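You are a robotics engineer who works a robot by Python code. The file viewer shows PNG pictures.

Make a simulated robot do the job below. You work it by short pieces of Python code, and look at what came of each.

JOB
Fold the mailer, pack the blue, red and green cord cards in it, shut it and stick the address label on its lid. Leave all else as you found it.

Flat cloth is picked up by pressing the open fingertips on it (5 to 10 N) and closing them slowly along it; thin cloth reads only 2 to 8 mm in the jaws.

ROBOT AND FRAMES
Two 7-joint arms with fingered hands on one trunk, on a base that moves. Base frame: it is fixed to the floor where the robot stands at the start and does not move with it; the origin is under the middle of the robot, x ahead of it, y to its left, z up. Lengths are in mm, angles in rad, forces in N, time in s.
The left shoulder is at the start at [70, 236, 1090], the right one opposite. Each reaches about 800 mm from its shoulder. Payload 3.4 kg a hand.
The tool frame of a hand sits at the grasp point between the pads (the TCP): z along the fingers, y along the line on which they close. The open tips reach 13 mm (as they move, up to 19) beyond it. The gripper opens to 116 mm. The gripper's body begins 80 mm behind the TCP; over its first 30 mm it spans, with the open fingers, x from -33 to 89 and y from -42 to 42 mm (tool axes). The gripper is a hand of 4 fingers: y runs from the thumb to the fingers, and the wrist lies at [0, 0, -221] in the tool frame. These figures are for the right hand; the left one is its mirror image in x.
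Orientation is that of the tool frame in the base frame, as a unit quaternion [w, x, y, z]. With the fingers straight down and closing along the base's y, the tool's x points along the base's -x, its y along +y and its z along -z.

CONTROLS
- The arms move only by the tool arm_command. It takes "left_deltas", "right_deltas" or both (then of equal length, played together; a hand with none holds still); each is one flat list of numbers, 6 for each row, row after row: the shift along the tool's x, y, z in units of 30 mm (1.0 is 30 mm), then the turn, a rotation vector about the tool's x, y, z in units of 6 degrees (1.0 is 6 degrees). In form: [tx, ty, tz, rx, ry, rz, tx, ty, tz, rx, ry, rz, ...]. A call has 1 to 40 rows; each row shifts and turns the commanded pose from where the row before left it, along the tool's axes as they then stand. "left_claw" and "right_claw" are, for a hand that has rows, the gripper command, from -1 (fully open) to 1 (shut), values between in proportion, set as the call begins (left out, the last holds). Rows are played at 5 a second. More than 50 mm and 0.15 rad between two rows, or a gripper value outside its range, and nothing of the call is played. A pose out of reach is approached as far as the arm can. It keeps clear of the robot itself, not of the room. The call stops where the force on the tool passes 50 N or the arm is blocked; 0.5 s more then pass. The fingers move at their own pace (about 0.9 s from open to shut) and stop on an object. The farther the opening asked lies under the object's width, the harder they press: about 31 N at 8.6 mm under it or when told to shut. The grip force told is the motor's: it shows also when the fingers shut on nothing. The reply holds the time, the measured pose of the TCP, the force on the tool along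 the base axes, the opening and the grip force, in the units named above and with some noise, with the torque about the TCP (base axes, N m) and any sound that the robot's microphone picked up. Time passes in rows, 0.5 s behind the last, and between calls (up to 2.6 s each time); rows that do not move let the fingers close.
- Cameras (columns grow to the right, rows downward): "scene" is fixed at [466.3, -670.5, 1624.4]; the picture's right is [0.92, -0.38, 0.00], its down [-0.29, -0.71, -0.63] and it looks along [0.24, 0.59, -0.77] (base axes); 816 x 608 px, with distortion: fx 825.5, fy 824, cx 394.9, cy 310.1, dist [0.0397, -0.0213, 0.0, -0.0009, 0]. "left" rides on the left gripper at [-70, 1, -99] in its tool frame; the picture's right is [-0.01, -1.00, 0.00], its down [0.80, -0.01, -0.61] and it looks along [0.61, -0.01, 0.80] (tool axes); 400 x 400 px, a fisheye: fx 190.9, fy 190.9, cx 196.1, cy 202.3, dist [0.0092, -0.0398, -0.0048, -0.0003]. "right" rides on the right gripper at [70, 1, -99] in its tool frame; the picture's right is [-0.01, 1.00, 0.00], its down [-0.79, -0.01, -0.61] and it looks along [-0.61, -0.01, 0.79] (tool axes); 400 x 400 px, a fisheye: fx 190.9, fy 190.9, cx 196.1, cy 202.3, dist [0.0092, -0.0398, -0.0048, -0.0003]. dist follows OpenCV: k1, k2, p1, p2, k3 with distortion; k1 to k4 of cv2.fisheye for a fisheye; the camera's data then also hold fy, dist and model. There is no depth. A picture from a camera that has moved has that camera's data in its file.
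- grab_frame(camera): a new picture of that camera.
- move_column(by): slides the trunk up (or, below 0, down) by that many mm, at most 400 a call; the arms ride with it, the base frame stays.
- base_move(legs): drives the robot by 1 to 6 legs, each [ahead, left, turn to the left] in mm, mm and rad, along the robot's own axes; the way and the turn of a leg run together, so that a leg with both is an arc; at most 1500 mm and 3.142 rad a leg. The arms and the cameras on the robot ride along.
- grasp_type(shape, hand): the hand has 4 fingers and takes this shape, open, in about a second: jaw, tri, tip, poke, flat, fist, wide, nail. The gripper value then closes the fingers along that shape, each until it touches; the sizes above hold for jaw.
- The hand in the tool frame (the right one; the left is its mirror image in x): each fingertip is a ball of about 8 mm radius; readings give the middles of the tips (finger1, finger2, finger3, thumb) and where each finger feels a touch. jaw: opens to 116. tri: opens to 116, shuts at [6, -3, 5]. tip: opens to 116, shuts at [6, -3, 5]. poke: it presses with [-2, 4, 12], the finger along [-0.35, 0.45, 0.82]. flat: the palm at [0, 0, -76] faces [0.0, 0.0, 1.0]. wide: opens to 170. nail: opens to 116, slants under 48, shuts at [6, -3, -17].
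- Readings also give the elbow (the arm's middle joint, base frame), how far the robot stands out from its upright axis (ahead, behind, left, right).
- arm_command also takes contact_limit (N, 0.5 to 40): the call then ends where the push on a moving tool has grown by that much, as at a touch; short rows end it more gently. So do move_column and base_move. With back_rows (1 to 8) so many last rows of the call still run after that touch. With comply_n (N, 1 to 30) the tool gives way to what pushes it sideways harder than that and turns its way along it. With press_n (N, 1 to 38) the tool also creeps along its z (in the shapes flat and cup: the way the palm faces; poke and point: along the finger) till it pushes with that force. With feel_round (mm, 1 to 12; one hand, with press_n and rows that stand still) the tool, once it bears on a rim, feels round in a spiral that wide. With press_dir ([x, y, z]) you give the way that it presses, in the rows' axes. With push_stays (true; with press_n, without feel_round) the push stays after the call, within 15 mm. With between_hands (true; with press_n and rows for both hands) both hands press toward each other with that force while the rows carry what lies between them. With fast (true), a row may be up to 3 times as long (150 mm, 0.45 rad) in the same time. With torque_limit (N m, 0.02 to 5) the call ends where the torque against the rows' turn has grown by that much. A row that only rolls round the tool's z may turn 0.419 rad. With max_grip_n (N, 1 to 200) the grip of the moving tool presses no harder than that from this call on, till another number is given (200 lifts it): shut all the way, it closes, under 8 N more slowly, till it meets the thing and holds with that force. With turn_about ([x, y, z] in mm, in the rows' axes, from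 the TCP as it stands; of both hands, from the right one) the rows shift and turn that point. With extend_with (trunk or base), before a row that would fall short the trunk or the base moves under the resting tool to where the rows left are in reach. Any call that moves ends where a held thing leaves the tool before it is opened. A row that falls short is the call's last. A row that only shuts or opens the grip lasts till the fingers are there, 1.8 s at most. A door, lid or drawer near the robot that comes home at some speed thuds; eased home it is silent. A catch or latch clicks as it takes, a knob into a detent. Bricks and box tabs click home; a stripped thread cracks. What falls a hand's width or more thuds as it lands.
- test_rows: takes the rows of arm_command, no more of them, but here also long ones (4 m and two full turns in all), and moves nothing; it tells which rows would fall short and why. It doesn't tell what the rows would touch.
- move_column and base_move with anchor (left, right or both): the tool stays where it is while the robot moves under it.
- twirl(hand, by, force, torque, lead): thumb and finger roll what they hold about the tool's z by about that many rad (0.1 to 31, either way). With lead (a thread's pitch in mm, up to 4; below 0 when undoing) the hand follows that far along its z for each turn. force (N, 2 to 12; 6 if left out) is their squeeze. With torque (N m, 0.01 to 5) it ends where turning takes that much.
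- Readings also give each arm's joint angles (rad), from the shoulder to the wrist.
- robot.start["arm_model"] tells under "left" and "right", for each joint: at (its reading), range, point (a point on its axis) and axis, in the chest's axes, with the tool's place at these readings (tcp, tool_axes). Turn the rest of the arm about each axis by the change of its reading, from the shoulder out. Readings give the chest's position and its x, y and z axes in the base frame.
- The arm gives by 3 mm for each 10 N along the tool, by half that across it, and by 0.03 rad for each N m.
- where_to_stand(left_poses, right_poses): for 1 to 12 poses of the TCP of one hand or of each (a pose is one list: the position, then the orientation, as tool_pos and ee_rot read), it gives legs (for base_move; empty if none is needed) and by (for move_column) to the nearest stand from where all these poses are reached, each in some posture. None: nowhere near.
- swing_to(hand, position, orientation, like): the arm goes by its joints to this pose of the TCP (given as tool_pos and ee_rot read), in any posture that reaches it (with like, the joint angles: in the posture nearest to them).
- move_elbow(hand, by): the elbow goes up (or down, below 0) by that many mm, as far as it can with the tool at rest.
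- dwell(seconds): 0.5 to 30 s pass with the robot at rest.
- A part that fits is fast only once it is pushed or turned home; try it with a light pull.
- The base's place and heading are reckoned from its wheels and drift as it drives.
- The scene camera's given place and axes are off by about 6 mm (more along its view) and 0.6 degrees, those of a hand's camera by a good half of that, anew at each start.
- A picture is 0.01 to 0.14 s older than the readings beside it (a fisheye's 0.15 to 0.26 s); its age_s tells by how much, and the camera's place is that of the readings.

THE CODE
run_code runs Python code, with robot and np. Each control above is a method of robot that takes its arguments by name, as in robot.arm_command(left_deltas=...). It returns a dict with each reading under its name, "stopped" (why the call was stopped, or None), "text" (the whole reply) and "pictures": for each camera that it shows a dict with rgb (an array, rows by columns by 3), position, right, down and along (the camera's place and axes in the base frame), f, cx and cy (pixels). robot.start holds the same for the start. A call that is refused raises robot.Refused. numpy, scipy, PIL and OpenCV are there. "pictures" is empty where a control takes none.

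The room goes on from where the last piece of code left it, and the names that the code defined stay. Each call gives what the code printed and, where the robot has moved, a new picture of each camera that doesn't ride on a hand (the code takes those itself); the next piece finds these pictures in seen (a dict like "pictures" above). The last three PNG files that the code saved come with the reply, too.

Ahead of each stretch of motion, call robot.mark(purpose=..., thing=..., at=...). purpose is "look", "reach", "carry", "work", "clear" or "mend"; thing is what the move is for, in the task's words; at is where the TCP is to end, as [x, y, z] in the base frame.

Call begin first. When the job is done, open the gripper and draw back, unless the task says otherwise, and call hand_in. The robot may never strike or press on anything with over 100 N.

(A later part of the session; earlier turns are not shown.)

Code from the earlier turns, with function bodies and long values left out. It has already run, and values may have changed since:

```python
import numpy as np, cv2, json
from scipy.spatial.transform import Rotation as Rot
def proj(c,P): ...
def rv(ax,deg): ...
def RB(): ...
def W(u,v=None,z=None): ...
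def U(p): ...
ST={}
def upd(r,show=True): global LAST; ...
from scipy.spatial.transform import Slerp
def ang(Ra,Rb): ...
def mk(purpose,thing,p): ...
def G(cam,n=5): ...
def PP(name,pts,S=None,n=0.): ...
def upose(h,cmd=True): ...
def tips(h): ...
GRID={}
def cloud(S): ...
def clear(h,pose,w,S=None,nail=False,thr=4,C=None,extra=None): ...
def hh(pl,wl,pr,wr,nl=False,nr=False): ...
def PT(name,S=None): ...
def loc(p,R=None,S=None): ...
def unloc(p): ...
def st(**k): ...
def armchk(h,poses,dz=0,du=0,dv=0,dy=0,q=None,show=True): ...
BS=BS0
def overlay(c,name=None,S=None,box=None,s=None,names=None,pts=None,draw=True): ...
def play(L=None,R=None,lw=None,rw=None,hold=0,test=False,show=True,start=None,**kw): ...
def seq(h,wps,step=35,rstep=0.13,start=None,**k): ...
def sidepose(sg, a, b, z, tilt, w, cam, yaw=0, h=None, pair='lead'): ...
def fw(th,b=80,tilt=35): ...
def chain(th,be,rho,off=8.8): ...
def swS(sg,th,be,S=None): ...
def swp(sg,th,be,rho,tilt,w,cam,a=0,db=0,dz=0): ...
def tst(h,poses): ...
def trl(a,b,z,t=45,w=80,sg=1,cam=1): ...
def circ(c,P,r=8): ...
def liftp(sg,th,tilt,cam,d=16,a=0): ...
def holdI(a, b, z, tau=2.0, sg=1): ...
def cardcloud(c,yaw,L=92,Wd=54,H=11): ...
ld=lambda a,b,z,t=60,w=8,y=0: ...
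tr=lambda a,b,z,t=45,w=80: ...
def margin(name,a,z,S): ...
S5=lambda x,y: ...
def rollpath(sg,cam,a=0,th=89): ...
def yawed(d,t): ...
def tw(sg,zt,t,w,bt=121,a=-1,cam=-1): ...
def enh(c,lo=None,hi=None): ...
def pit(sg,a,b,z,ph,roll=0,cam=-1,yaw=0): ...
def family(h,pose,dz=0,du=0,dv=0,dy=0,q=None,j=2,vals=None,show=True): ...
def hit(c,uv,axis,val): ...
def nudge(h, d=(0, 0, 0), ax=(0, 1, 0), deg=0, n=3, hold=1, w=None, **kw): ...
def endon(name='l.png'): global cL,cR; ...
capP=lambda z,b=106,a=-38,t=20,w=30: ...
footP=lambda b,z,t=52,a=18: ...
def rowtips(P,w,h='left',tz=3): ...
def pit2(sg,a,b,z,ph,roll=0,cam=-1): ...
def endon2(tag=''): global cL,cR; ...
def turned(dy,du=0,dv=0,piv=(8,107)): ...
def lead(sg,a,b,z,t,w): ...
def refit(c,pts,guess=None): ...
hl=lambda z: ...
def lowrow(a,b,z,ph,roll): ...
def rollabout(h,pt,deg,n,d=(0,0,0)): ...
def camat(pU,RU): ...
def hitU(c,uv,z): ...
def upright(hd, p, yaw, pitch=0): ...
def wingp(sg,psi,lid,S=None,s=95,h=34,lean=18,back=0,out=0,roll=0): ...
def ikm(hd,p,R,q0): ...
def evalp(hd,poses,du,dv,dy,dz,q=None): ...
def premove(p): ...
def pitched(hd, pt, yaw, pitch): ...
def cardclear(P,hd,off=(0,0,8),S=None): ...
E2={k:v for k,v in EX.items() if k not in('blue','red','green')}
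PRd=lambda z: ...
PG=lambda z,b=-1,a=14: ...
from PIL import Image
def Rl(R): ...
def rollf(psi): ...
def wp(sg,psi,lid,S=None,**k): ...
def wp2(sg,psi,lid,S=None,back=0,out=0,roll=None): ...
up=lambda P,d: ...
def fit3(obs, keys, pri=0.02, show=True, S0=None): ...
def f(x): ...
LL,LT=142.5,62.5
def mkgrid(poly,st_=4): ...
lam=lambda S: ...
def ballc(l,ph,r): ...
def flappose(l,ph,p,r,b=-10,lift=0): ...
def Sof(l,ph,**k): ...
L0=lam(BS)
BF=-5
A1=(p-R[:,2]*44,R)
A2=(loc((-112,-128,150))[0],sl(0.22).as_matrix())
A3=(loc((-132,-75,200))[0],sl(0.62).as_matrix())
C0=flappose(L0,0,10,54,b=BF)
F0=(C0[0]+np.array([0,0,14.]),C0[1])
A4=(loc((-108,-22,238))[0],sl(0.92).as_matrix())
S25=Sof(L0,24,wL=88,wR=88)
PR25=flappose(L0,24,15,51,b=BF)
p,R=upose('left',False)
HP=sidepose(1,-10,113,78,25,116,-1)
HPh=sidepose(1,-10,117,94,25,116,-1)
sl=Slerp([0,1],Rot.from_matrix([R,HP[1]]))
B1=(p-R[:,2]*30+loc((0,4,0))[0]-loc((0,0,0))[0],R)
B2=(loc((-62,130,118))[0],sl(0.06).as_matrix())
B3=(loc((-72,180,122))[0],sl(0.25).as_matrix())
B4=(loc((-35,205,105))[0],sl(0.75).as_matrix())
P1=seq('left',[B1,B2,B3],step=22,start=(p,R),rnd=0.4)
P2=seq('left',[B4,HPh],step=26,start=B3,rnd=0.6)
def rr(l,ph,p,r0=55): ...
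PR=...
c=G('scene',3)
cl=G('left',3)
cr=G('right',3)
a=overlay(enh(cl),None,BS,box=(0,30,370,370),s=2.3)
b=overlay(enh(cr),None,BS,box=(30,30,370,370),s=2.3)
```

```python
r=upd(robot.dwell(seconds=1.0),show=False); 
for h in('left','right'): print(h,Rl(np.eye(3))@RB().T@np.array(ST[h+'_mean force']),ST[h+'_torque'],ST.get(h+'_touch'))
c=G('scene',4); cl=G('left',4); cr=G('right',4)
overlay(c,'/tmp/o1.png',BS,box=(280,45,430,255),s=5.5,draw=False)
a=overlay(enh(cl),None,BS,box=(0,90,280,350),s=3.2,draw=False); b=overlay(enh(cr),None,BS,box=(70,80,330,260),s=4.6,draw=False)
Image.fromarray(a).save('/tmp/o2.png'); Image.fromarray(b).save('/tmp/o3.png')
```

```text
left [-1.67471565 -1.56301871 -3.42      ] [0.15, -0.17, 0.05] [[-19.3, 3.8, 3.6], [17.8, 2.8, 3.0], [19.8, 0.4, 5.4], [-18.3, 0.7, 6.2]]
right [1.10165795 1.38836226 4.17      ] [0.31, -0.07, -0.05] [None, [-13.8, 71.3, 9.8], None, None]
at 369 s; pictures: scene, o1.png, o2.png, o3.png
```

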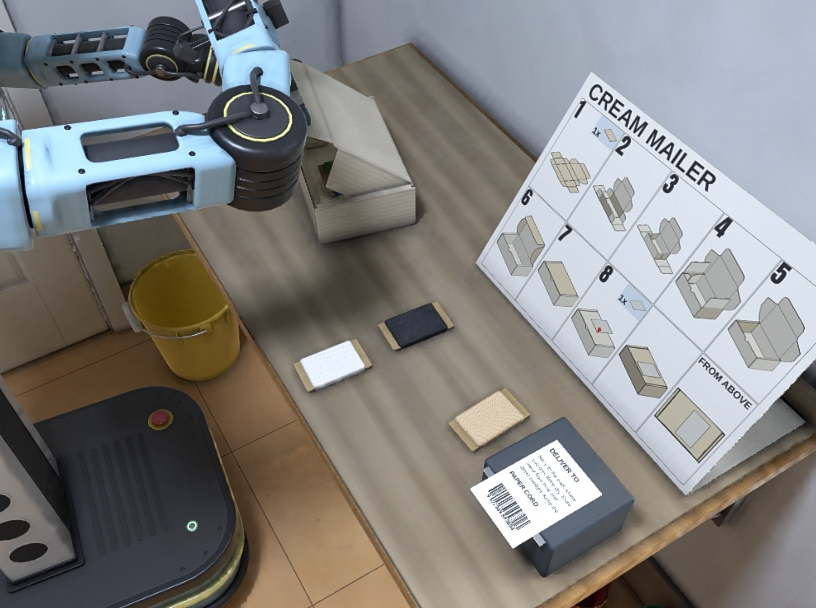

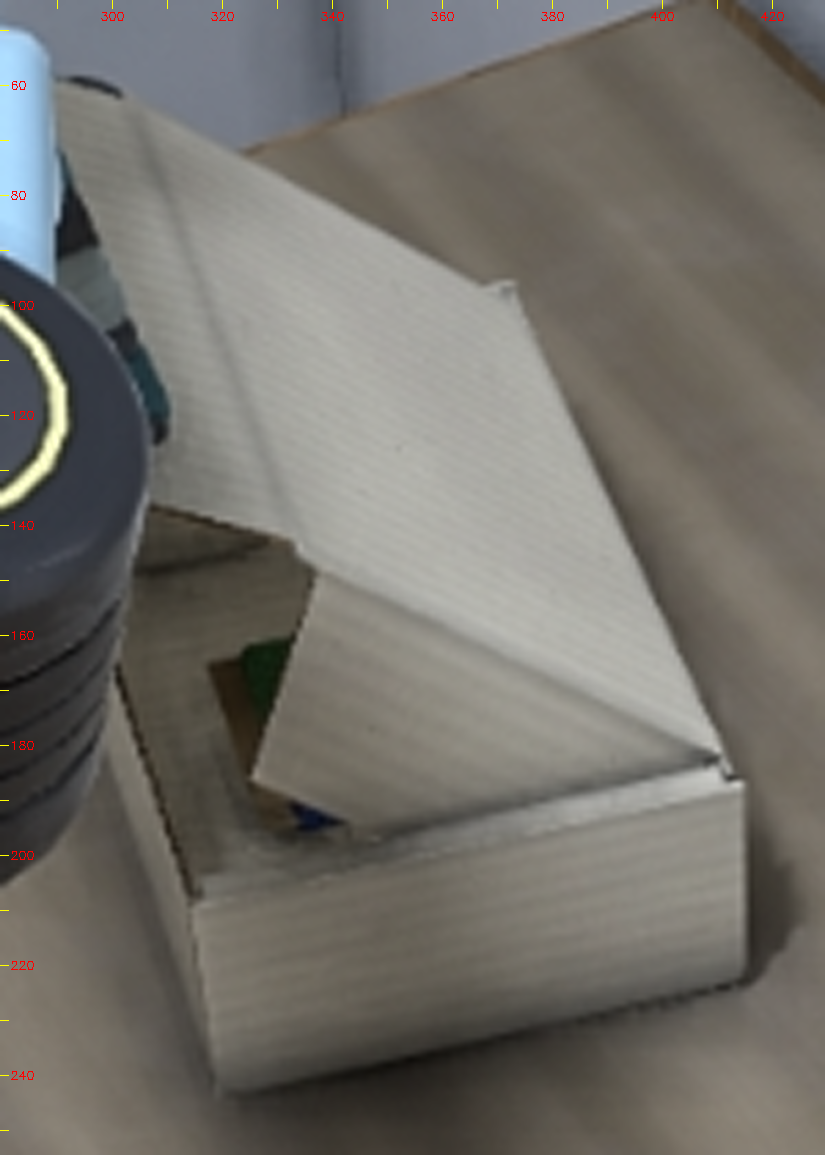

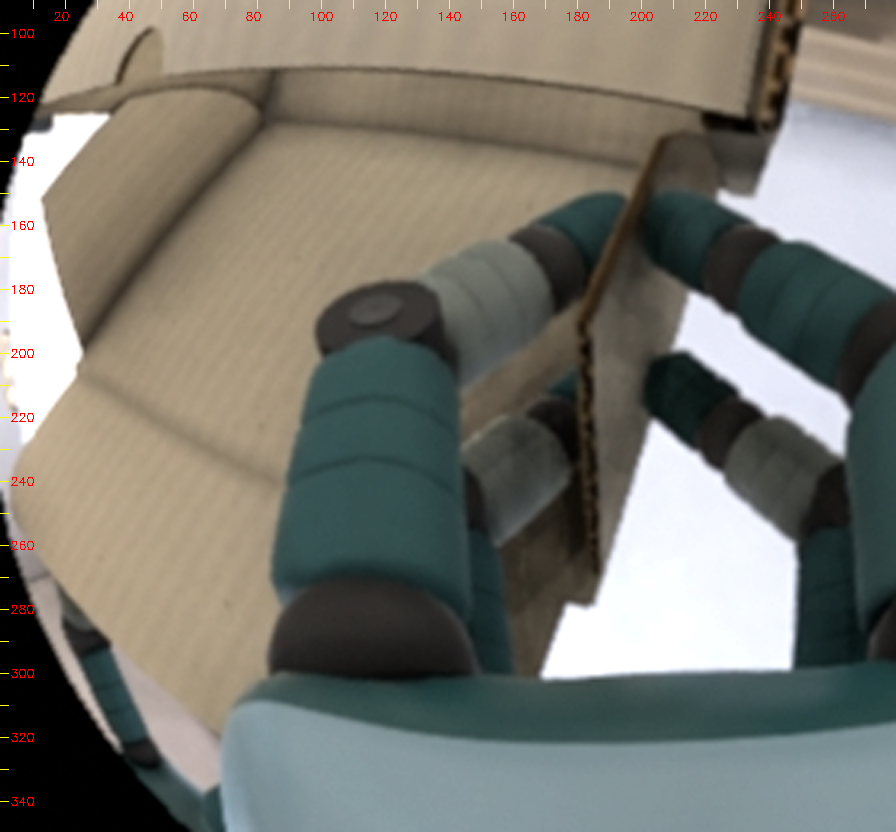

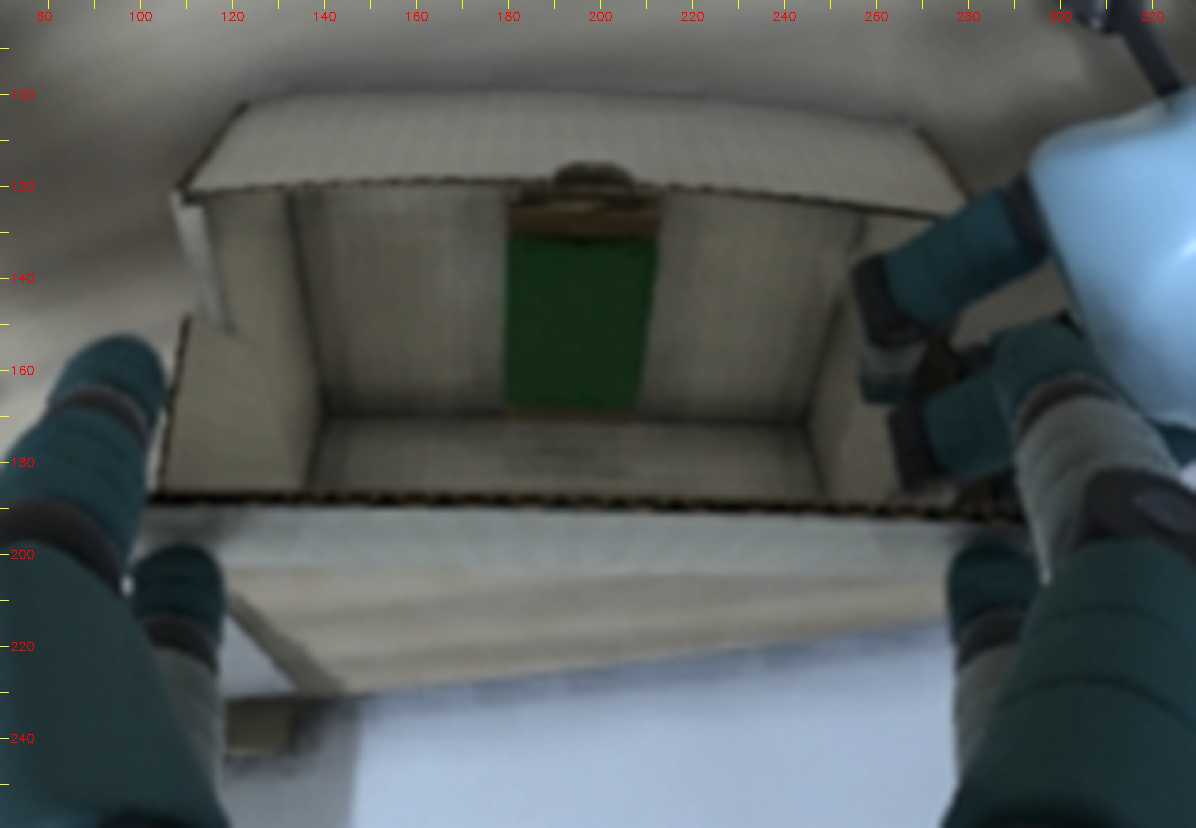

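```python
X0=141+LL; X1=X0+LT
obs=[(c,(319.5,243),'base',(-74,-111.7,0)),(c,(415,223),'base',(74,-111.7,0)),(c,(415,186.5),'base',(73.5,-111.7,68)),(c,(314,208),'base',(-73.5,-110,68)),(c,(373,96),'base',(73.5,110,68)),
 (c,(303,62.5),'lid',(X0,100,-1.1)),(c,(334,145.5),'lid',(X0,-100,-1.1)),(c,(325.5,186),'wR',(257,-159.5,0)),
 (cl,(181,191),'wL',(257,159.5,0)),(cl,(185,279),'lid',(X0,100,0)),(cl,(24,203),'lid',(X0,-100,0)),(cl,(13.5,152),'wR',(257,-159.5,0)),(cl,(81,126),'lid',(141,-100,0)),
 (cr,(122,102),'base',(-74,-110,0)),(cr,(268,107),'base',(-74,110,0)),(cr,(108,121),'base',(-73.5,-110,67)),(cr,(139.5,169),'base',(71.6,-103.7,1)),(cr,(244,170),'base',(71.6,103.7,1))]
S1=fit3(obs,['u','v','yaw','lid','wL','wR','pit','z'])
for T in(10,14,18,22):
    S=dict(S1,T=T); print(T,proj(cr,W(PP('T',[(X1,-60),(X1,0),(X1,60)],S))).round(1).tolist(),proj(c,W(PP('T',[(X0+30,-95.5),(X0+30,95.5)],S,-1))).round(1).tolist(),proj(cl,W(PP('T',[(X1,-75),(X1,0)],S))).round(1).tolist())
Rt,tt=PT('T',dict(S1,T=16)); print(((tips('right')-tt)@Rt-[X0,0,0]).round(1))
```

```text
{'u': 86.7, 'v': -23.1, 'yaw': -14.0, 'lid': 53.1, 'wL': 99.0, 'wR': 89.9, 'pit': -0.2, 'z': 3.1} [3.2 0.3 2.8 0.8 3.  0.4 2.4 0.5 0.5 0.8 2.1 1.  9.4 1.9 1.7 2.2 2.3 4.9]
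10 [[112.7, 190.2], [203.6, 191.0], [287.8, 193.4]] [[314.4, 139.0], [284.6, 58.1]] [[5.3, 252.6], [39.0, 292.7]]
14 [[113.3, 183.8], [203.6, 184.4], [287.3, 187.4]] [[313.8, 140.3], [284.1, 59.3]] [[3.3, 250.0], [36.1, 290.3]]
18 [[114.2, 177.7], [203.6, 178.0], [286.5, 181.6]] [[313.2, 141.6], [283.6, 60.6]] [[1.5, 247.1], [33.4, 287.6]]
22 [[115.2, 171.9], [203.4, 172.0], [285.5, 176.1]] [[312.8, 142.9], [283.2, 61.8]] [[-0.2, 244.0], [30.7, 284.5]]
[[ 79.7  59.   10. ]
 [ 49.9  60.7 -13.2]
 [ 42.2 -70.9 -15.6]
 [ 70.2 -72.8   7.6]]
at 369 s; pictures: none, as the robot has not moved
```

```python
SC=dict(S1,T=11.5)
pL=upose('left',False)
def rollL(P,deg):
    p,R=P; m=p+R[:,2]*5
    out=[]
    for s in(1,-1):
        M=rv(R[:,0],s*deg); out.append((m+M@(p-m),M@R))
    return max(out,key=lambda Q:unloc(Q[0]-200*Q[1][:,2])[1])
for ro in(0,8,13,18):
    P=rollL(pL,ro); print(ro,[x for x in clear('left',P,2,SC,thr=6) if x[1]!='T' and x[2][-1]!='d'][:3],tst('left',[P]))
    for T in(30,40,50,60): print('    ',T,[x for x in clear('left',P,2,dict(SC,T=T),thr=25) if x[1]=='T'][:3])
Rt,tt=PT('T',SC); print(((tips('right')-tt)@Rt-[X0,0,0]).round(1))
```

```text
0 [(-0.2, 'wL', 'f1m'), (1.6, 'wL', 'f2m')] every row is in reach
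     30 [(-1.5, 'T', 'body'), (4.1, 'T', 'f2p'), (12.4, 'T', 'f2m')]
     40 [(-4.5, 'T', 'f2p'), (-3.9, 'T', 'body'), (9.6, 'T', 'f2m')]
     50 [(-10.1, 'T', 'f2p'), (-0.4, 'T', 'body'), (6.3, 'T', 'f2m')]
     60 [(-10.1, 'T', 'f2p'), (2.5, 'T', 'f2m'), (5.6, 'T', 'body')]
8 [(-3.3, 'wL', 'f1m'), (-1.3, 'wL', 'f2m')] every row is in reach
     30 [(3.5, 'T', 'body'), (7.1, 'T', 'f2p'), (12.2, 'T', 'f2m')]
     40 [(-0.2, 'T', 'f2p'), (3.7, 'T', 'body'), (8.9, 'T', 'f2m')]
     50 [(-7.2, 'T', 'f2p'), (5.1, 'T', 'f2m'), (6.0, 'T', 'body')]
     60 [(-11.0, 'T', 'f2p'), (0.9, 'T', 'f2m'), (11.3, 'T', 'body')]
13 [(-5.2, 'wL', 'f1m'), (-3.5, 'wL', 'f2m')] every row is in reach
     30 [(9.0, 'T', 'f2p'), (10.6, 'T', 'body'), (12.4, 'T', 'f2m')]
     40 [(2.5, 'T', 'f2p'), (8.8, 'T', 'f2m'), (10.8, 'T', 'body')]
     50 [(-3.9, 'T', 'f2p'), (4.7, 'T', 'f2m'), (12.1, 'T', 'body')]
     60 [(-9.7, 'T', 'f2p'), (0.0, 'T', 'f2m'), (15.3, 'T', 'body')]
18 [(-7.4, 'wL', 'f1m'), (-5.7, 'wL', 'f2m')] every row is in reach
     30 [(10.4, 'T', 'f2p'), (12.5, 'T', 'f2m'), (17.6, 'T', 'body')]
     40 [(5.0, 'T', 'f2p'), (8.7, 'T', 'f2m'), (17.7, 'T', 'body')]
     50 [(-0.8, 'T', 'f2p'), (4.5, 'T', 'f2m'), (18.8, 'T', 'body')]
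     60 [(-6.3, 'T', 'f2p'), (-0.4, 'T', 'f2m'), (20.4, 'T', 'f1p')]
[[ 78.7  59.   16.2]
 [ 50.8  60.7  -9.3]
 [ 43.3 -70.9 -12.3]
 [ 69.4 -72.8  13.1]]
at 369 s; pictures: scene
```

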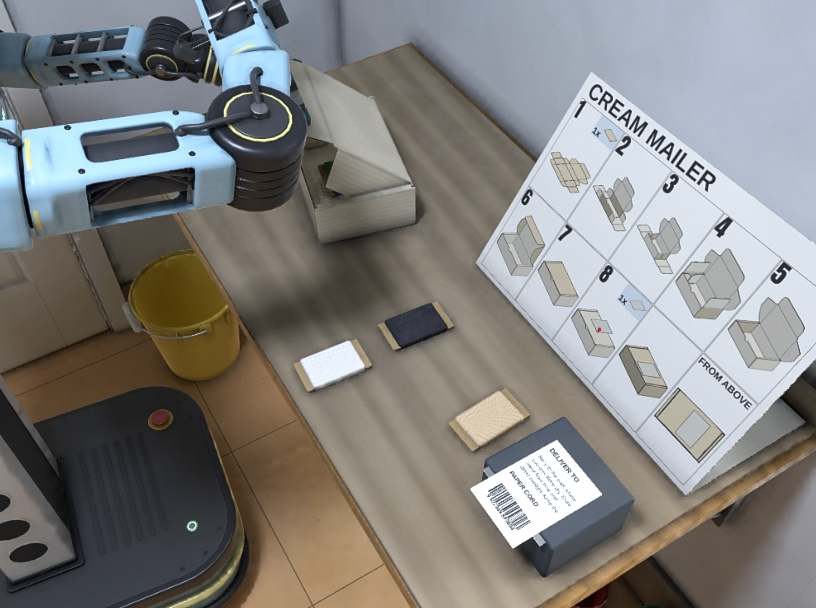

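```python
print([x for x in clear('left',pL,2,SC,thr=25) if x[1]=='T'])
def foldpath(S,P0,steps,fi=1):
    # steps: (dlam,dphi,dpitch) cumulative; carries the ball of finger fi with the flap, rolling on it
    p,R=P0; off=np.array([-19,66 if fi==1 else -66,5.]); C=p+R@off
    Rt,tt=PT('T',S); q=(C-tt)@Rt; ax=Rt[:,1]; out=[]
    for dl,dph,dp in steps:
        S2=dict(S,lid=S['lid']-dl,T=S['T']+dph); R2,t2=PT('T',S2)
        q2=q+np.array([8.8*np.radians(dp+dl-dph),0,0]); Rn=rv(ax,-dp)@R
        out.append((R2@q2+t2-Rn@off,Rn))
    return out
P0=upose('right',False)
PR=foldpath(SC,P0,[(0,3,1),(0,8,3),(0,13,5),(0,18,7),(0,21,8)])
print([unloc(P[0]).round(1) for P in PR],Rl(PR[-1][1])[:,2].round(2))
PL=[rollL(pL,d) for d in(1,2.5,4,5.5,6)]
mk('work','mailer tuck flap',PR[-1][0])
play(L=PL,R=PR,hold=3,start={'left':pL,'right':P0})
for h in('left','right'): print(h,(Rl(np.eye(3))@RB().T@np.array(ST[h+'_mean force'])).round(2),ST[h+'_torque'])
c=G('scene',4); cl=G('left',4); cr=G('right',4)
Sx=dict(SC,T=32)
overlay(c,'/tmp/o1.png',Sx,box=(280,45,430,255),s=5.5,draw=False)
a=overlay(enh(cl),None,BS,box=(0,90,280,350),s=3.2,draw=False); b=overlay(enh(cr),None,BS,box=(70,80,330,260),s=4.6,draw=False)
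Image.fromarray(a).save('/tmp/o2.png'); Image.fromarray(b).save('/tmp/o3.png')
```

```text
[(14.5, 'T', 'f2p'), (15.2, 'T', 'f2m'), (16.3, 'T', 'body'), (18.2, 'T', 'bbox'), (22.9, 'T', 'f2d')]
[array([-96.9,  -2.4, 190.2]), array([-98.9,  -2.3, 185.8]), array([-100.5,   -2.2,  181.3]), array([-101.7,   -2.1,  176.6]), array([-102.2,   -2. ,  173.8])] [ 0.4   0.   -0.92]
t 370.9 stopped: None
  left U [ 88.5  78.8 106. ] z [ 0.77 -0.55 -0.34] y [-0.5  -0.84  0.23] F [-0.6 -0.5 -5.8] w 0.2 g 11.6 elb [-337.  367.  167.]
  right U [ -8.   -4.5 173.5] z [ 0.39 -0.06 -0.92] y [0.18 0.98 0.01] F [-0.7  0.7  6. ] w 115.5 g 0.0 elb [-142. -296.  348.]
  | left_mean force: [-0.07, -1.06, -5.48]
  | left_touch: [[-19.4, 3.9, 3.0], [18.8, 3.8, 2.7], [19.3, 0.1, 4.8], [-19.4, -1.0, 6.6]]
  | right_mean force: [-0.08, 0.72, 6.11]
  | right_touch: [-, [-13.4, 72.5, 10.2], [-14.7, -65.7, 11.2], [10.9, -63.5, -2.2]]
  | left joints allow a turn about the tool's z of: [5.236, -2.094]
  | right joints allow a turn about the tool's z of: [3.142, -3.142]
left [-0.02 -1.06 -5.48] [0.16, -0.21, 0.12]
right [-0.11  0.72  6.11] [0.38, -0.13, -0.03]
at 371 s; pictures: scene, o1.png, o2.png, o3.png
```

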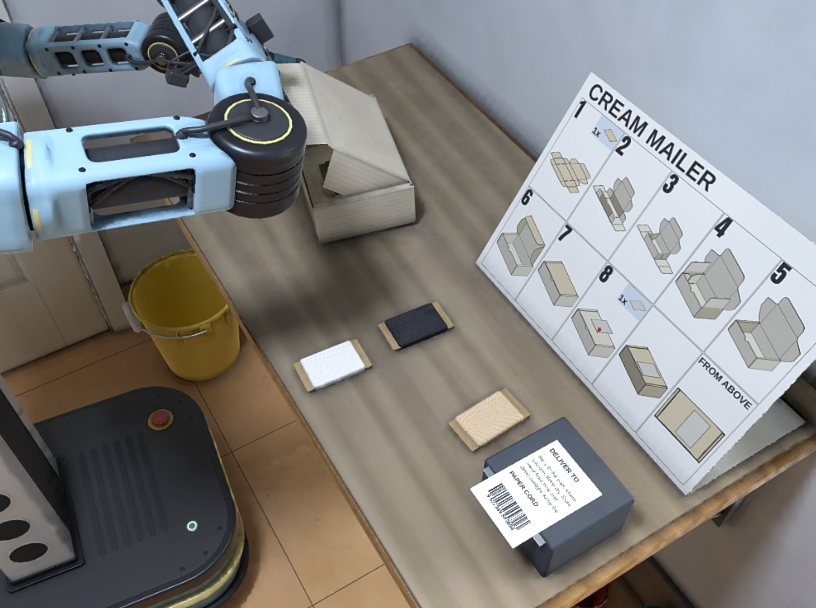

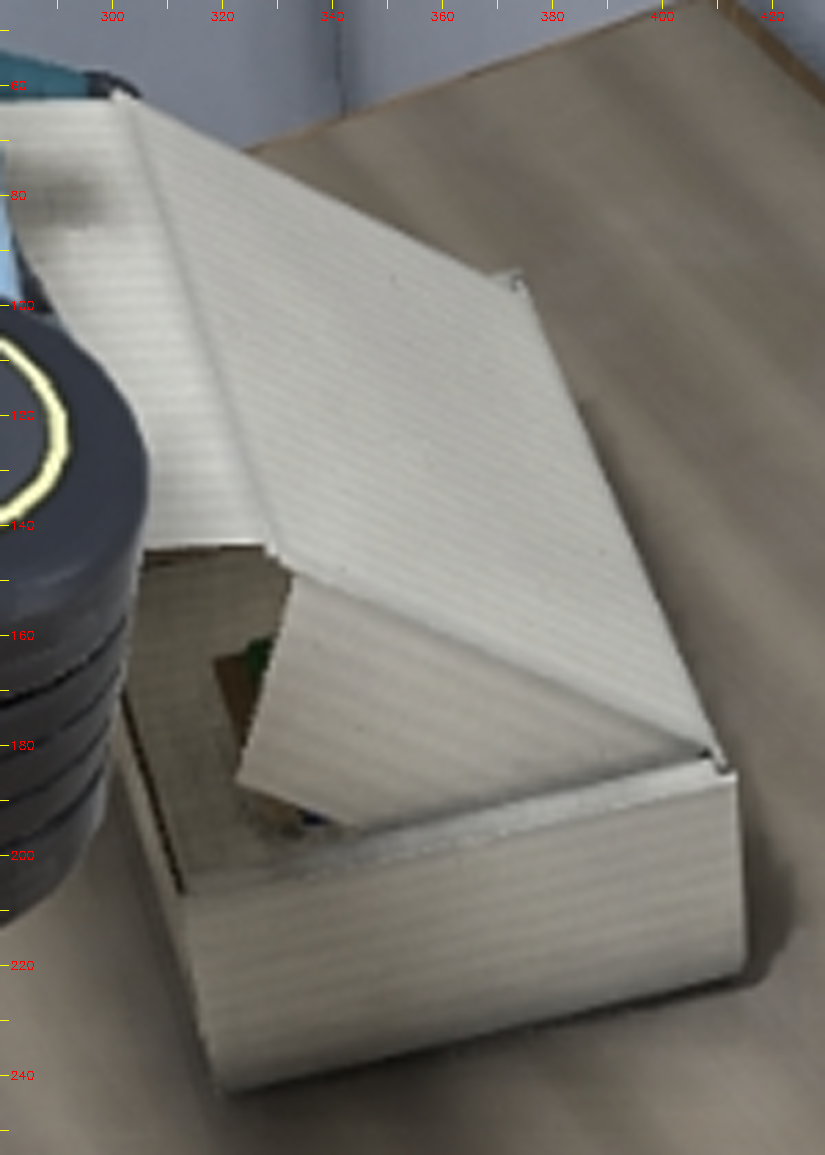

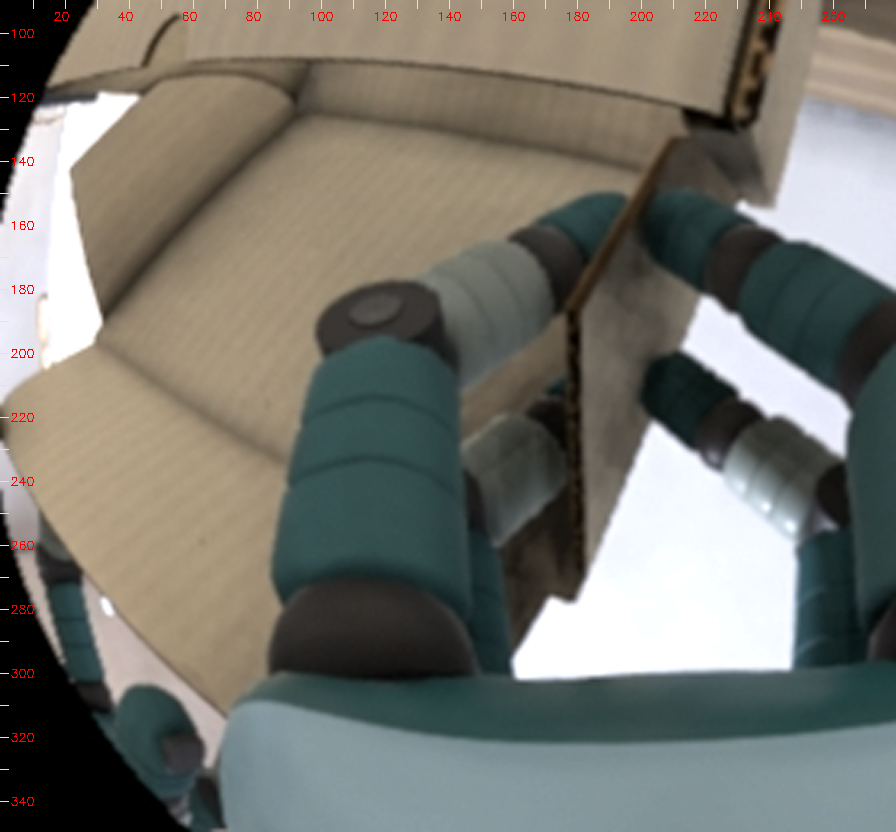

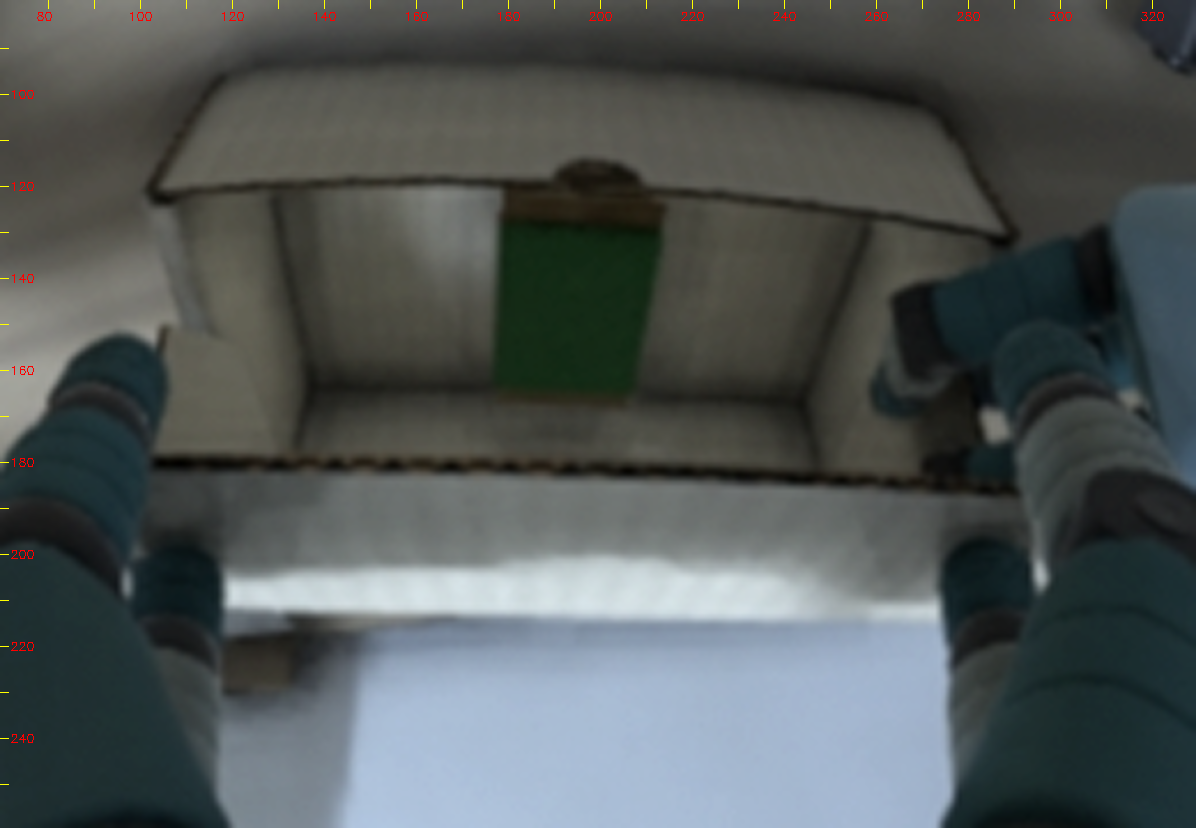

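```python
obs=[(c,(319.5,243),'base',(-74,-111.7,0)),(c,(415,221),'base',(74,-111.7,0)),(c,(413.5,185.5),'base',(73.5,-111.7,68)),(c,(312.5,207),'base',(-73.5,-110,68)),(c,(374,94.5),'base',(73.5,110,68)),
 (c,(301,61),'lid',(X0,100,-1.1)),(c,(329,145.5),'lid',(X0,-100,-1.1)),(c,(322.5,186.5),'wR',(257,-159.5,0)),
 (cl,(178,188),'wL',(257,159.5,0)),(cl,(179,278),'lid',(X0,100,0)),(cl,(29,195),'lid',(X0,-100,0)),(cl,(21.5,143),'wR',(257,-159.5,0)),
 (cr,(117,96),'base',(-74,-110,0)),(cr,(272,103),'base',(-74,110,0)),(cr,(102.5,121),'base',(-73.5,-110,67)),(cr,(290,131),'base',(-73.5,110,67)),(cr,(136,164),'base',(71.6,-103.7,1)),(cr,(245,166.5),'base',(71.6,103.7,1))]
S1=fit3(obs,['u','v','yaw','lid','wL','wR','pit','z'],S0=SC)
for T in(20,24,28,32):
    S=dict(S1,T=T); print(T,proj(cr,W(PP('T',[(X1,-60),(X1,0),(X1,60)],S))).round(1).tolist(),proj(c,W(PP('T',[(X0+20,-95.5),(X0+20,95.5)],S,-1))).round(1).tolist())
    Rt,tt=PT('T',S); print(((tips('right')-tt)@Rt-[X0,0,0]).round(1).tolist(),[x for x in clear('left',upose('left',False),2,S,thr=25) if x[1]=='T'][:3])
```

```text
{'u': 88.9, 'v': -24.0, 'yaw': -15.1, 'lid': 53.1, 'wL': 98.2, 'wR': 87.4, 'pit': 2.4, 'z': 3.2} [3.1 1.  0.8 2.3 0.5 0.8 2.  0.7 0.5 0.6 1.2 0.4 1.6 1.9 2.3 0.5 1.4 3.3]
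20 [[108.6, 195.3], [205.7, 197.3], [293.0, 199.9]] [[314.8, 143.0], [287.6, 61.7]]
[[75.1, 58.3, 23.7], [45.8, 60.5, -0.0], [35.6, -70.8, -2.7], [63.0, -73.4, 21.1]] [(7.5, 'T', 'body'), (12.2, 'T', 'f2p'), (14.4, 'T', 'f2m')]
24 [[109.5, 188.6], [205.7, 190.4], [292.2, 193.7]] [[314.6, 143.9], [287.4, 62.5]]
[[76.6, 58.3, 18.4], [45.7, 60.5, -3.2], [35.3, -70.8, -5.2], [64.4, -73.4, 16.6]] [(3.7, 'T', 'body'), (9.2, 'T', 'f2p'), (13.5, 'T', 'f2m')]
28 [[110.5, 182.2], [205.5, 183.7], [291.1, 187.8]] [[314.4, 144.7], [287.2, 63.4]]
[[77.7, 58.3, 13.0], [45.4, 60.5, -6.4], [34.9, -70.8, -7.6], [65.4, -73.4, 12.1]] [(0.0, 'T', 'body'), (6.2, 'T', 'f2p'), (12.7, 'T', 'f2m')]
32 [[111.8, 176.3], [205.3, 177.6], [289.9, 182.3]] [[314.3, 145.6], [287.2, 64.2]]
[[78.4, 58.3, 7.6], [44.8, 60.5, -9.6], [34.3, -70.8, -10.0], [66.0, -73.4, 7.5]] [(-1.4, 'T', 'body'), (3.1, 'T', 'f2p'), (11.6, 'T', 'f2m')]
at 371 s; pictures: none, as the robot has not moved
```

```python
SF=dict(S1,pit=0,z=0,lid=52.5,wL=87,wR=87,T=30)
def clampL(S,a0,z0,pitch,roll,tw,b0=106.5):
    # lower row's middle at (a0,b0,z0); fingers point to +a and down; roll>0: wrist outward
    R=upright('left',(0,0,0),0,pitch)[1]
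    M=rv(R[:,0],roll); Rr=M@R
    if Rr[1,2]>0: Rr=rv(R[:,0],-roll)@R
    M=rv(Rr[:,2],tw); Rr=M@Rr
    return loc(np.array([a0,b0,z0])-Rr@np.array([-19,0,5.]),Rr,S)
CF=cloud(SF); Cn={k:v for k,v in CF.items() if k in('F','lid','wL','sL','oL','iL','table','B','eFL')}
def maxphi(P,S,w=6):
    for T in range(30,100,3):
        x=clear('left',P,w,S,thr=2,C={'T':PP('T',GRID['T'],dict(S,T=T))})
        if x: return T-3,x[0][2]
    return 99,''
print('now',Rl(upose('left')[1]).round(2))
for a0,z0 in((-25,64),(-15,64),(-5,64),(5,64)):
  for pitch in(62,70,78):
    for roll in(20,26):
        P=clampL(SF,a0,z0,pitch,roll,0); up_=(P[0]+P[1]@np.array([19,0,5.])); 
        R_,t_=PT('wL',SF); q=(up_-t_)@R_; ql=(P[0]+P[1]@np.array([-19,0,5.])-t_)@R_
        cl_=[x for x in clear('left',P,8,SF,thr=6,C=Cn) if x[1] in('F','lid','table','B')]
        print(a0,z0,pitch,roll,'up s,h,n',(q-[141,99.5,0]).round(),'low',(ql-[141,99.5,0]).round(),maxphi(P,SF),cl_[:2])
```

```text
now [[ 0.4  -0.34  0.85]
 [ 0.08 -0.91 -0.4 ]
 [ 0.91  0.23 -0.34]]
-25 64 62 20 up s,h,n [82. 31. -5.] low [75. 68. -3.] (48, 'body') []
-25 64 62 26 up s,h,n [82. 31. -5.] low [75. 68. -3.] (66, 'f2p') []
-25 64 70 20 up s,h,n [88. 33. -5.] low [75. 68. -3.] (66, 'f2p') [(2.8, 'F', 'f1p'), (3.5, 'F', 'f1m')]
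-25 64 70 26 up s,h,n [88. 33. -5.] low [75. 68. -3.] (72, 'f2p') [(3.4, 'F', 'f1p'), (3.5, 'F', 'f1m')]
-25 64 78 20 up s,h,n [92. 35. -5.] low [75. 68. -3.] (75, 'f2p') [(-3.9, 'F', 'f1p'), (-3.1, 'F', 'f1m')]
-25 64 78 26 up s,h,n [92. 35. -5.] low [75. 68. -3.] (78, 'f2p') [(-3.3, 'F', 'f1p'), (-3.1, 'F', 'f1m')]
-15 64 62 20 up s,h,n [75. 25. -6.] low [67. 62. -4.] (45, 'body') []
-15 64 62 26 up s,h,n [75. 25. -6.] low [67. 62. -4.] (72, 'f2p') []
-15 64 70 20 up s,h,n [80. 26. -6.] low [67. 62. -4.] (69, 'f2p') [(5.8, 'F', 'f1p')]
-15 64 70 26 up s,h,n [80. 26. -6.] low [67. 62. -4.] (75, 'f2p') [(5.9, 'F', 'f1p')]
-15 64 78 20 up s,h,n [85. 28. -6.] low [67. 62. -4.] (75, 'f2p') [(-2.0, 'F', 'f1p'), (2.1, 'F', 'f1m')]
-15 64 78 26 up s,h,n [85. 28. -6.] low [67. 62. -4.] (81, 'f2p') [(-2.1, 'F', 'f1p'), (0.7, 'F', 'f1m')]
-5 64 62 20 up s,h,n [67. 18. -6.] low [59. 55. -4.] (45, 'body') []
-5 64 62 26 up s,h,n [67. 18. -6.] low [59. 55. -4.] (84, 'f2p') []
-5 64 70 20 up s,h,n [72. 20. -6.] low [59. 55. -4.] (57, 'body') []
-5 64 70 26 up s,h,n [72. 20. -6.] low [59. 55. -4.] (81, 'f2p') []
-5 64 78 20 up s,h,n [77. 22. -6.] low [59. 55. -4.] (81, 'f2p') [(0.0, 'F', 'f1p')]
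-5 64 78 26 up s,h,n [77. 22. -6.] low [59. 55. -4.] (87, 'f2p') [(-0.0, 'F', 'f1p')]
5 64 62 20 up s,h,n [59. 12. -6.] low [52. 49. -4.] (48, 'body') [(3.5, 'lid', 'f2d')]
5 64 62 26 up s,h,n [59. 12. -6.] low [52. 49. -4.] (99, '') [(3.7, 'lid', 'f2d')]
5 64 70 20 up s,h,n [65. 13. -6.] low [52. 49. -4.] (60, 'body') [(5.5, 'lid', 'f2d')]
5 64 70 26 up s,h,n [65. 13. -6.] low [52. 49. -4.] (93, 'f2p') [(5.9, 'lid', 'f2d')]
5 64 78 20 up s,h,n [69. 15. -6.] low [52. 49. -4.] (72, 'body') [(2.1, 'F', 'f1p')]
5 64 78 26 up s,h,n [69. 15. -6.] low [52. 49. -4.] (93, 'f2p') [(2.2, 'F', 'f1p')]
at 371 s; pictures: none, as the robot has not moved
```

```python
P0=upose('right',False); p,R=P0; off=np.array([-19,66,5.]); C=p+R@off
dy=-4.3
PR=[]
for dz,da,yy,dp in((5,0,0,0),(12,0,0.3,-1),(19,-1,0.8,-3),(21,-2,1,-4)):
    Rn=rv((0,0,1),dy*yy)@rv(R[:,1],-dp)@R; PR.append((C+rv((0,0,1),-15)@np.array([da,0,dz])-Rn@off,Rn))
print(Rl(PR[-1][1])[:,2].round(2))
mk('mend','mailer tuck flap',PR[-1][0])
play(R=PR,hold=2,start={'right':P0})
for h in('left','right'): print(h,(RB().T@np.array(ST[h+'_mean force'])).round(2),ST[h+'_torque'])
c=G('scene',4); cl=G('left',4); cr=G('right',4)
overlay(c,'/tmp/o1.png',Sx,box=(280,45,430,255),s=5.5,draw=False)
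a=overlay(enh(cl),None,BS,box=(0,90,280,350),s=3.2,draw=False); b=overlay(enh(cr),None,BS,box=(70,80,330,260),s=4.6,draw=False)
Image.fromarray(a).save('/tmp/o2.png'); Image.fromarray(b).save('/tmp/o3.png')
```

```text
[ 0.33 -0.01 -0.94]
t 372.7 stopped: None
  left U [ 88.7  78.7 106.4] z [ 0.76 -0.55 -0.34] y [-0.5  -0.83  0.23] F [ 0.2 -0.4  0.5] w 0.2 g 11.8 elb [-335.  366.  170.]
  right U [-13.4  -2.2 195.2] z [ 0.31 -0.09 -0.95] y [ 0.25  0.97 -0.01] F [-0.7  0.2  1. ] w 115.8 g 0.0 elb [-139. -280.  352.]
  | left_mean force: [-0.33, -0.52, 0.65]
  | left_touch: [[-18.9, 3.9, 3.0], [19.1, 2.7, 3.5], [19.4, 0.4, 5.0], [-19.7, -0.2, 6.7]]
  | right_mean force: [0.55, 0.14, 0.7]
  | right_touch: [-, [-13.2, 70.5, 10.2], -, -]
  | right joints allow a turn about the tool's z of: [2.967, -3.142]
left [-0.4  -0.47  0.65] [0.15, 0.04, 0.03]
right [0.56 0.06 0.7 ] [0.05, -0.04, -0.03]
at 373 s; pictures: scene, o1.png, o2.png, o3.png
```

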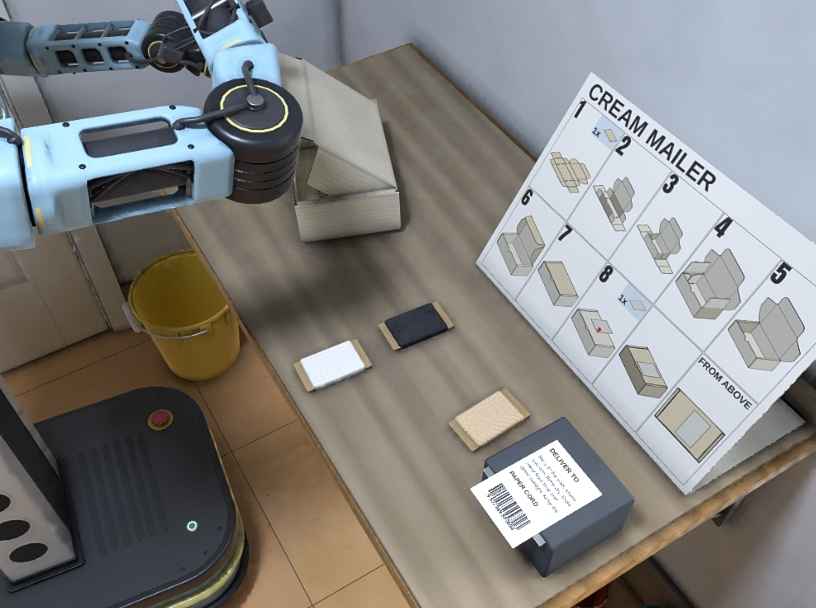

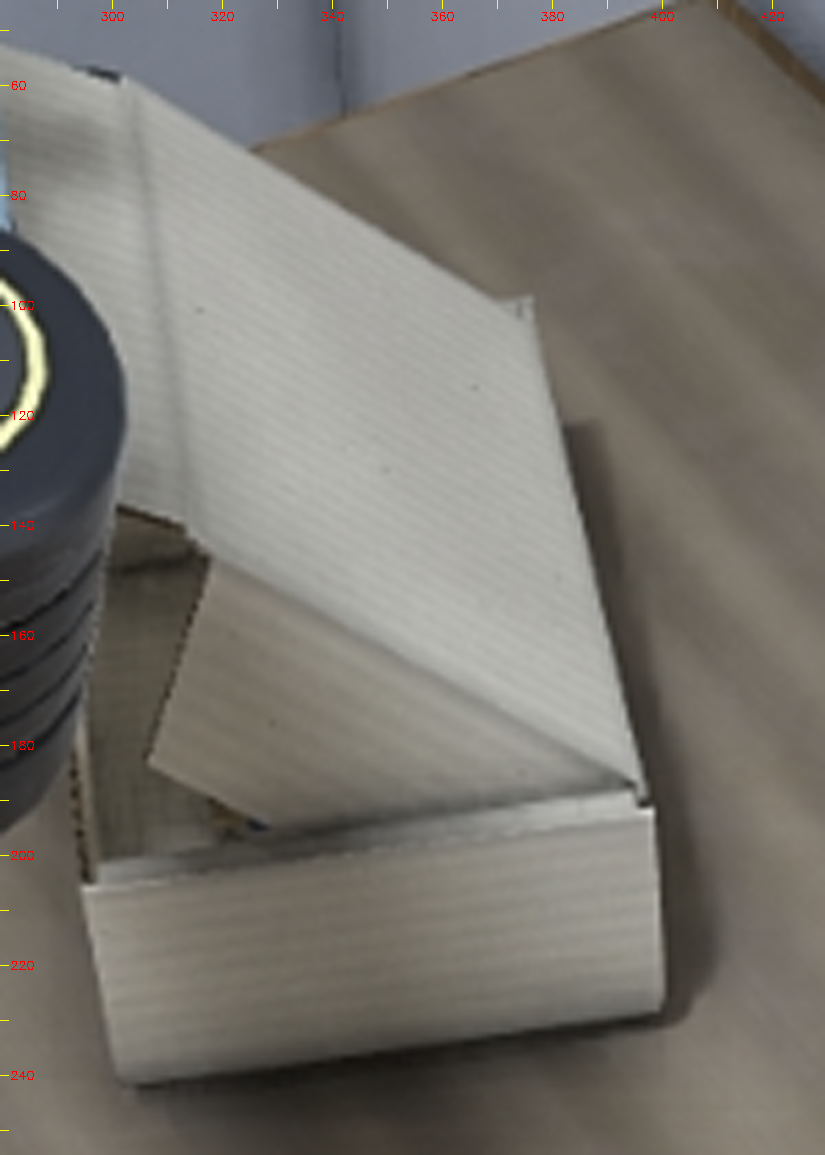

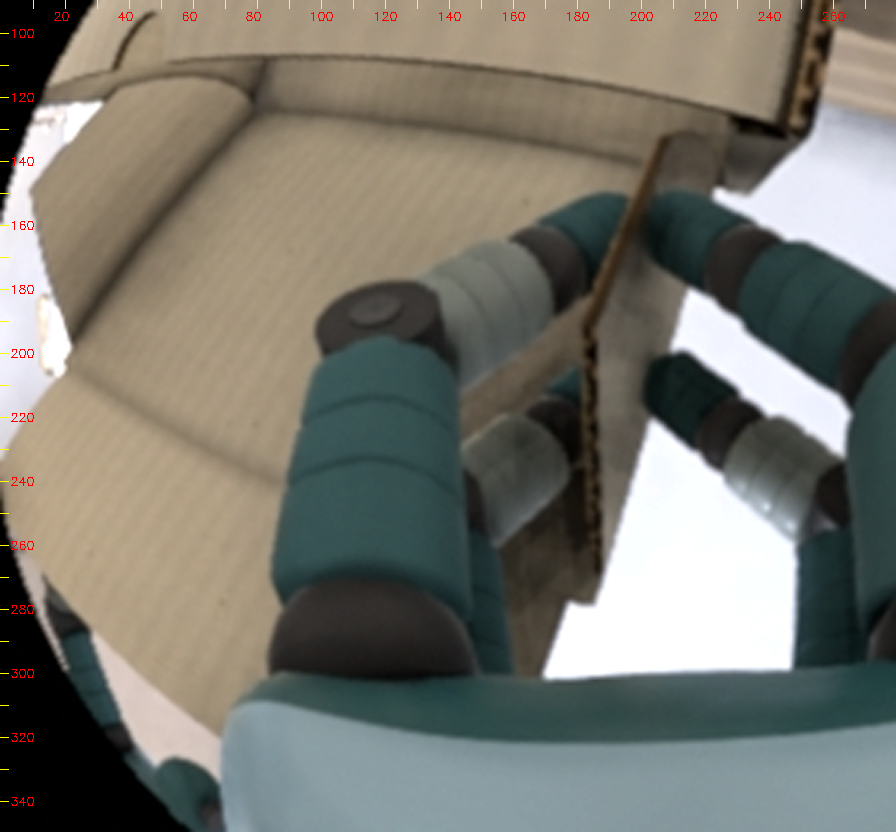

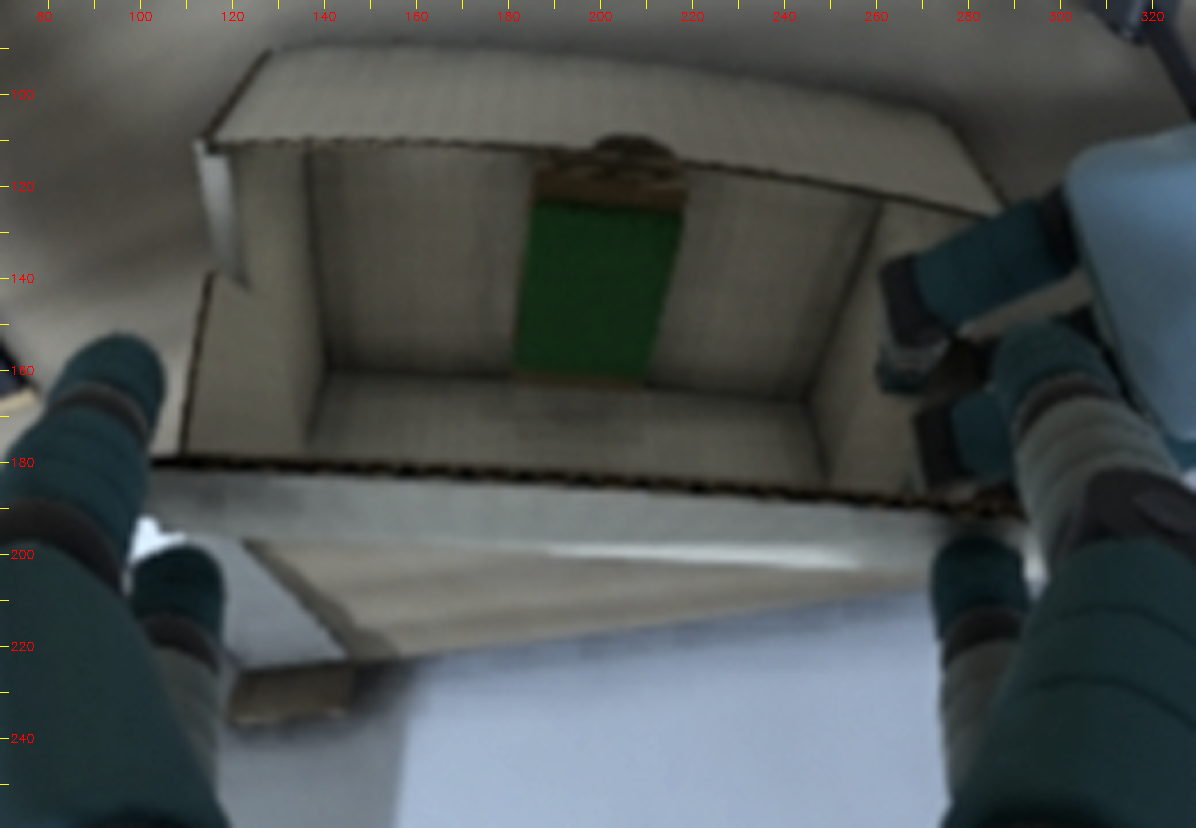

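```python
obs=[(c,(301.5,242),'base',(-74,-111.7,0)),(c,(400.5,228),'base',(74,-111.7,0)),(c,(398.5,191.5),'base',(73.5,-111.7,68)),(c,(294.5,205.5),'base',(-73.5,-111,68)),(c,(376,98),'base',(73.5,110,68)),
 (c,(302,58.5),'lid',(X0,100,-1.1)),(c,(314,142),'lid',(X0,-100,-1.1)),(c,(306.3,183.3),'wR',(257,-159.5,0)),
 (cl,(183,193),'wL',(257,159.5,0)),(cl,(185,279),'lid',(X0,100,0)),(cl,(21,204),'lid',(X0,-100,0)),(cl,(9.5,149),'wR',(257,-159.5,0)),
 (cr,(128,91),'base',(-74,-110,0)),(cr,(274,104),'base',(-74,110,0)),(cr,(114,110.5),'base',(-73.5,-110,67)),(cr,(140.5,159.5),'base',(71.6,-103.7,1)),(cr,(245,166.5),'base',(71.6,103.7,1))]
S1=fit3(obs,['u','v','yaw','lid','wL','wR','pit','z'],S0=S1)
for T in(10,13,16):
    S=dict(S1,T=T); print(T,proj(cr,W(PP('T',[(X1,-60),(X1,0),(X1,60)],S))).round(1).tolist())
    Rt,tt=PT('T',S); print(((tips('right')-tt)@Rt-[X0,0,0]).round(1).tolist())
BS.update(S1,T=13)
print(np.array([unloc(x) for x in tips('left')]).round(1),Rl(upose('left')[1]).round(2))
overlay(c,'/tmp/o1.png',BS,box=(262,35,440,255),s=4.5)
a=overlay(enh(cl),None,BS,box=(0,30,370,370),s=2.3); b=overlay(enh(cr),None,BS,box=(30,30,370,370),s=2.3)
Image.fromarray(np.hstack([a,b])).save('/tmp/o2.png')
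```

```text
{'u': 77.0, 'v': -21.0, 'yaw': -21.1, 'lid': 52.2, 'wL': 99.0, 'wR': 89.4, 'pit': 1.1, 'z': 5.4} [2.3 0.8 2.3 1.4 0.8 0.9 4.7 1.4 1.6 1.8 3.2 0.6 3.6 2.5 0.7 1.3 4.7]
10 [[123.1, 186.3], [218.4, 192.2], [298.3, 198.6]]
[[78.2, 48.6, 23.2], [52.1, 51.6, -4.6], [39.9, -78.4, -13.5], [63.6, -83.4, 14.6]]
13 [[123.7, 181.2], [218.6, 187.0], [298.2, 194.1]]
[[79.3, 48.6, 19.1], [51.8, 51.6, -7.4], [39.1, -78.4, -15.6], [64.3, -83.4, 11.3]]
16 [[124.4, 176.2], [218.7, 182.0], [297.9, 189.7]]
[[80.1, 48.6, 14.9], [51.4, 51.6, -10.1], [38.2, -78.4, -17.6], [64.8, -83.4, 7.9]]
[[-30.1  85.9  89.7]
 [-15.6  91.4 125.1]
 [-13.3 105.1 121.2]
 [-27.6  97.7  86. ]] [[ 0.38 -0.17  0.91]
 [ 0.15 -0.96 -0.24]
 [ 0.91  0.23 -0.34]]
at 373 s; pictures: o1.png, o2.png
```

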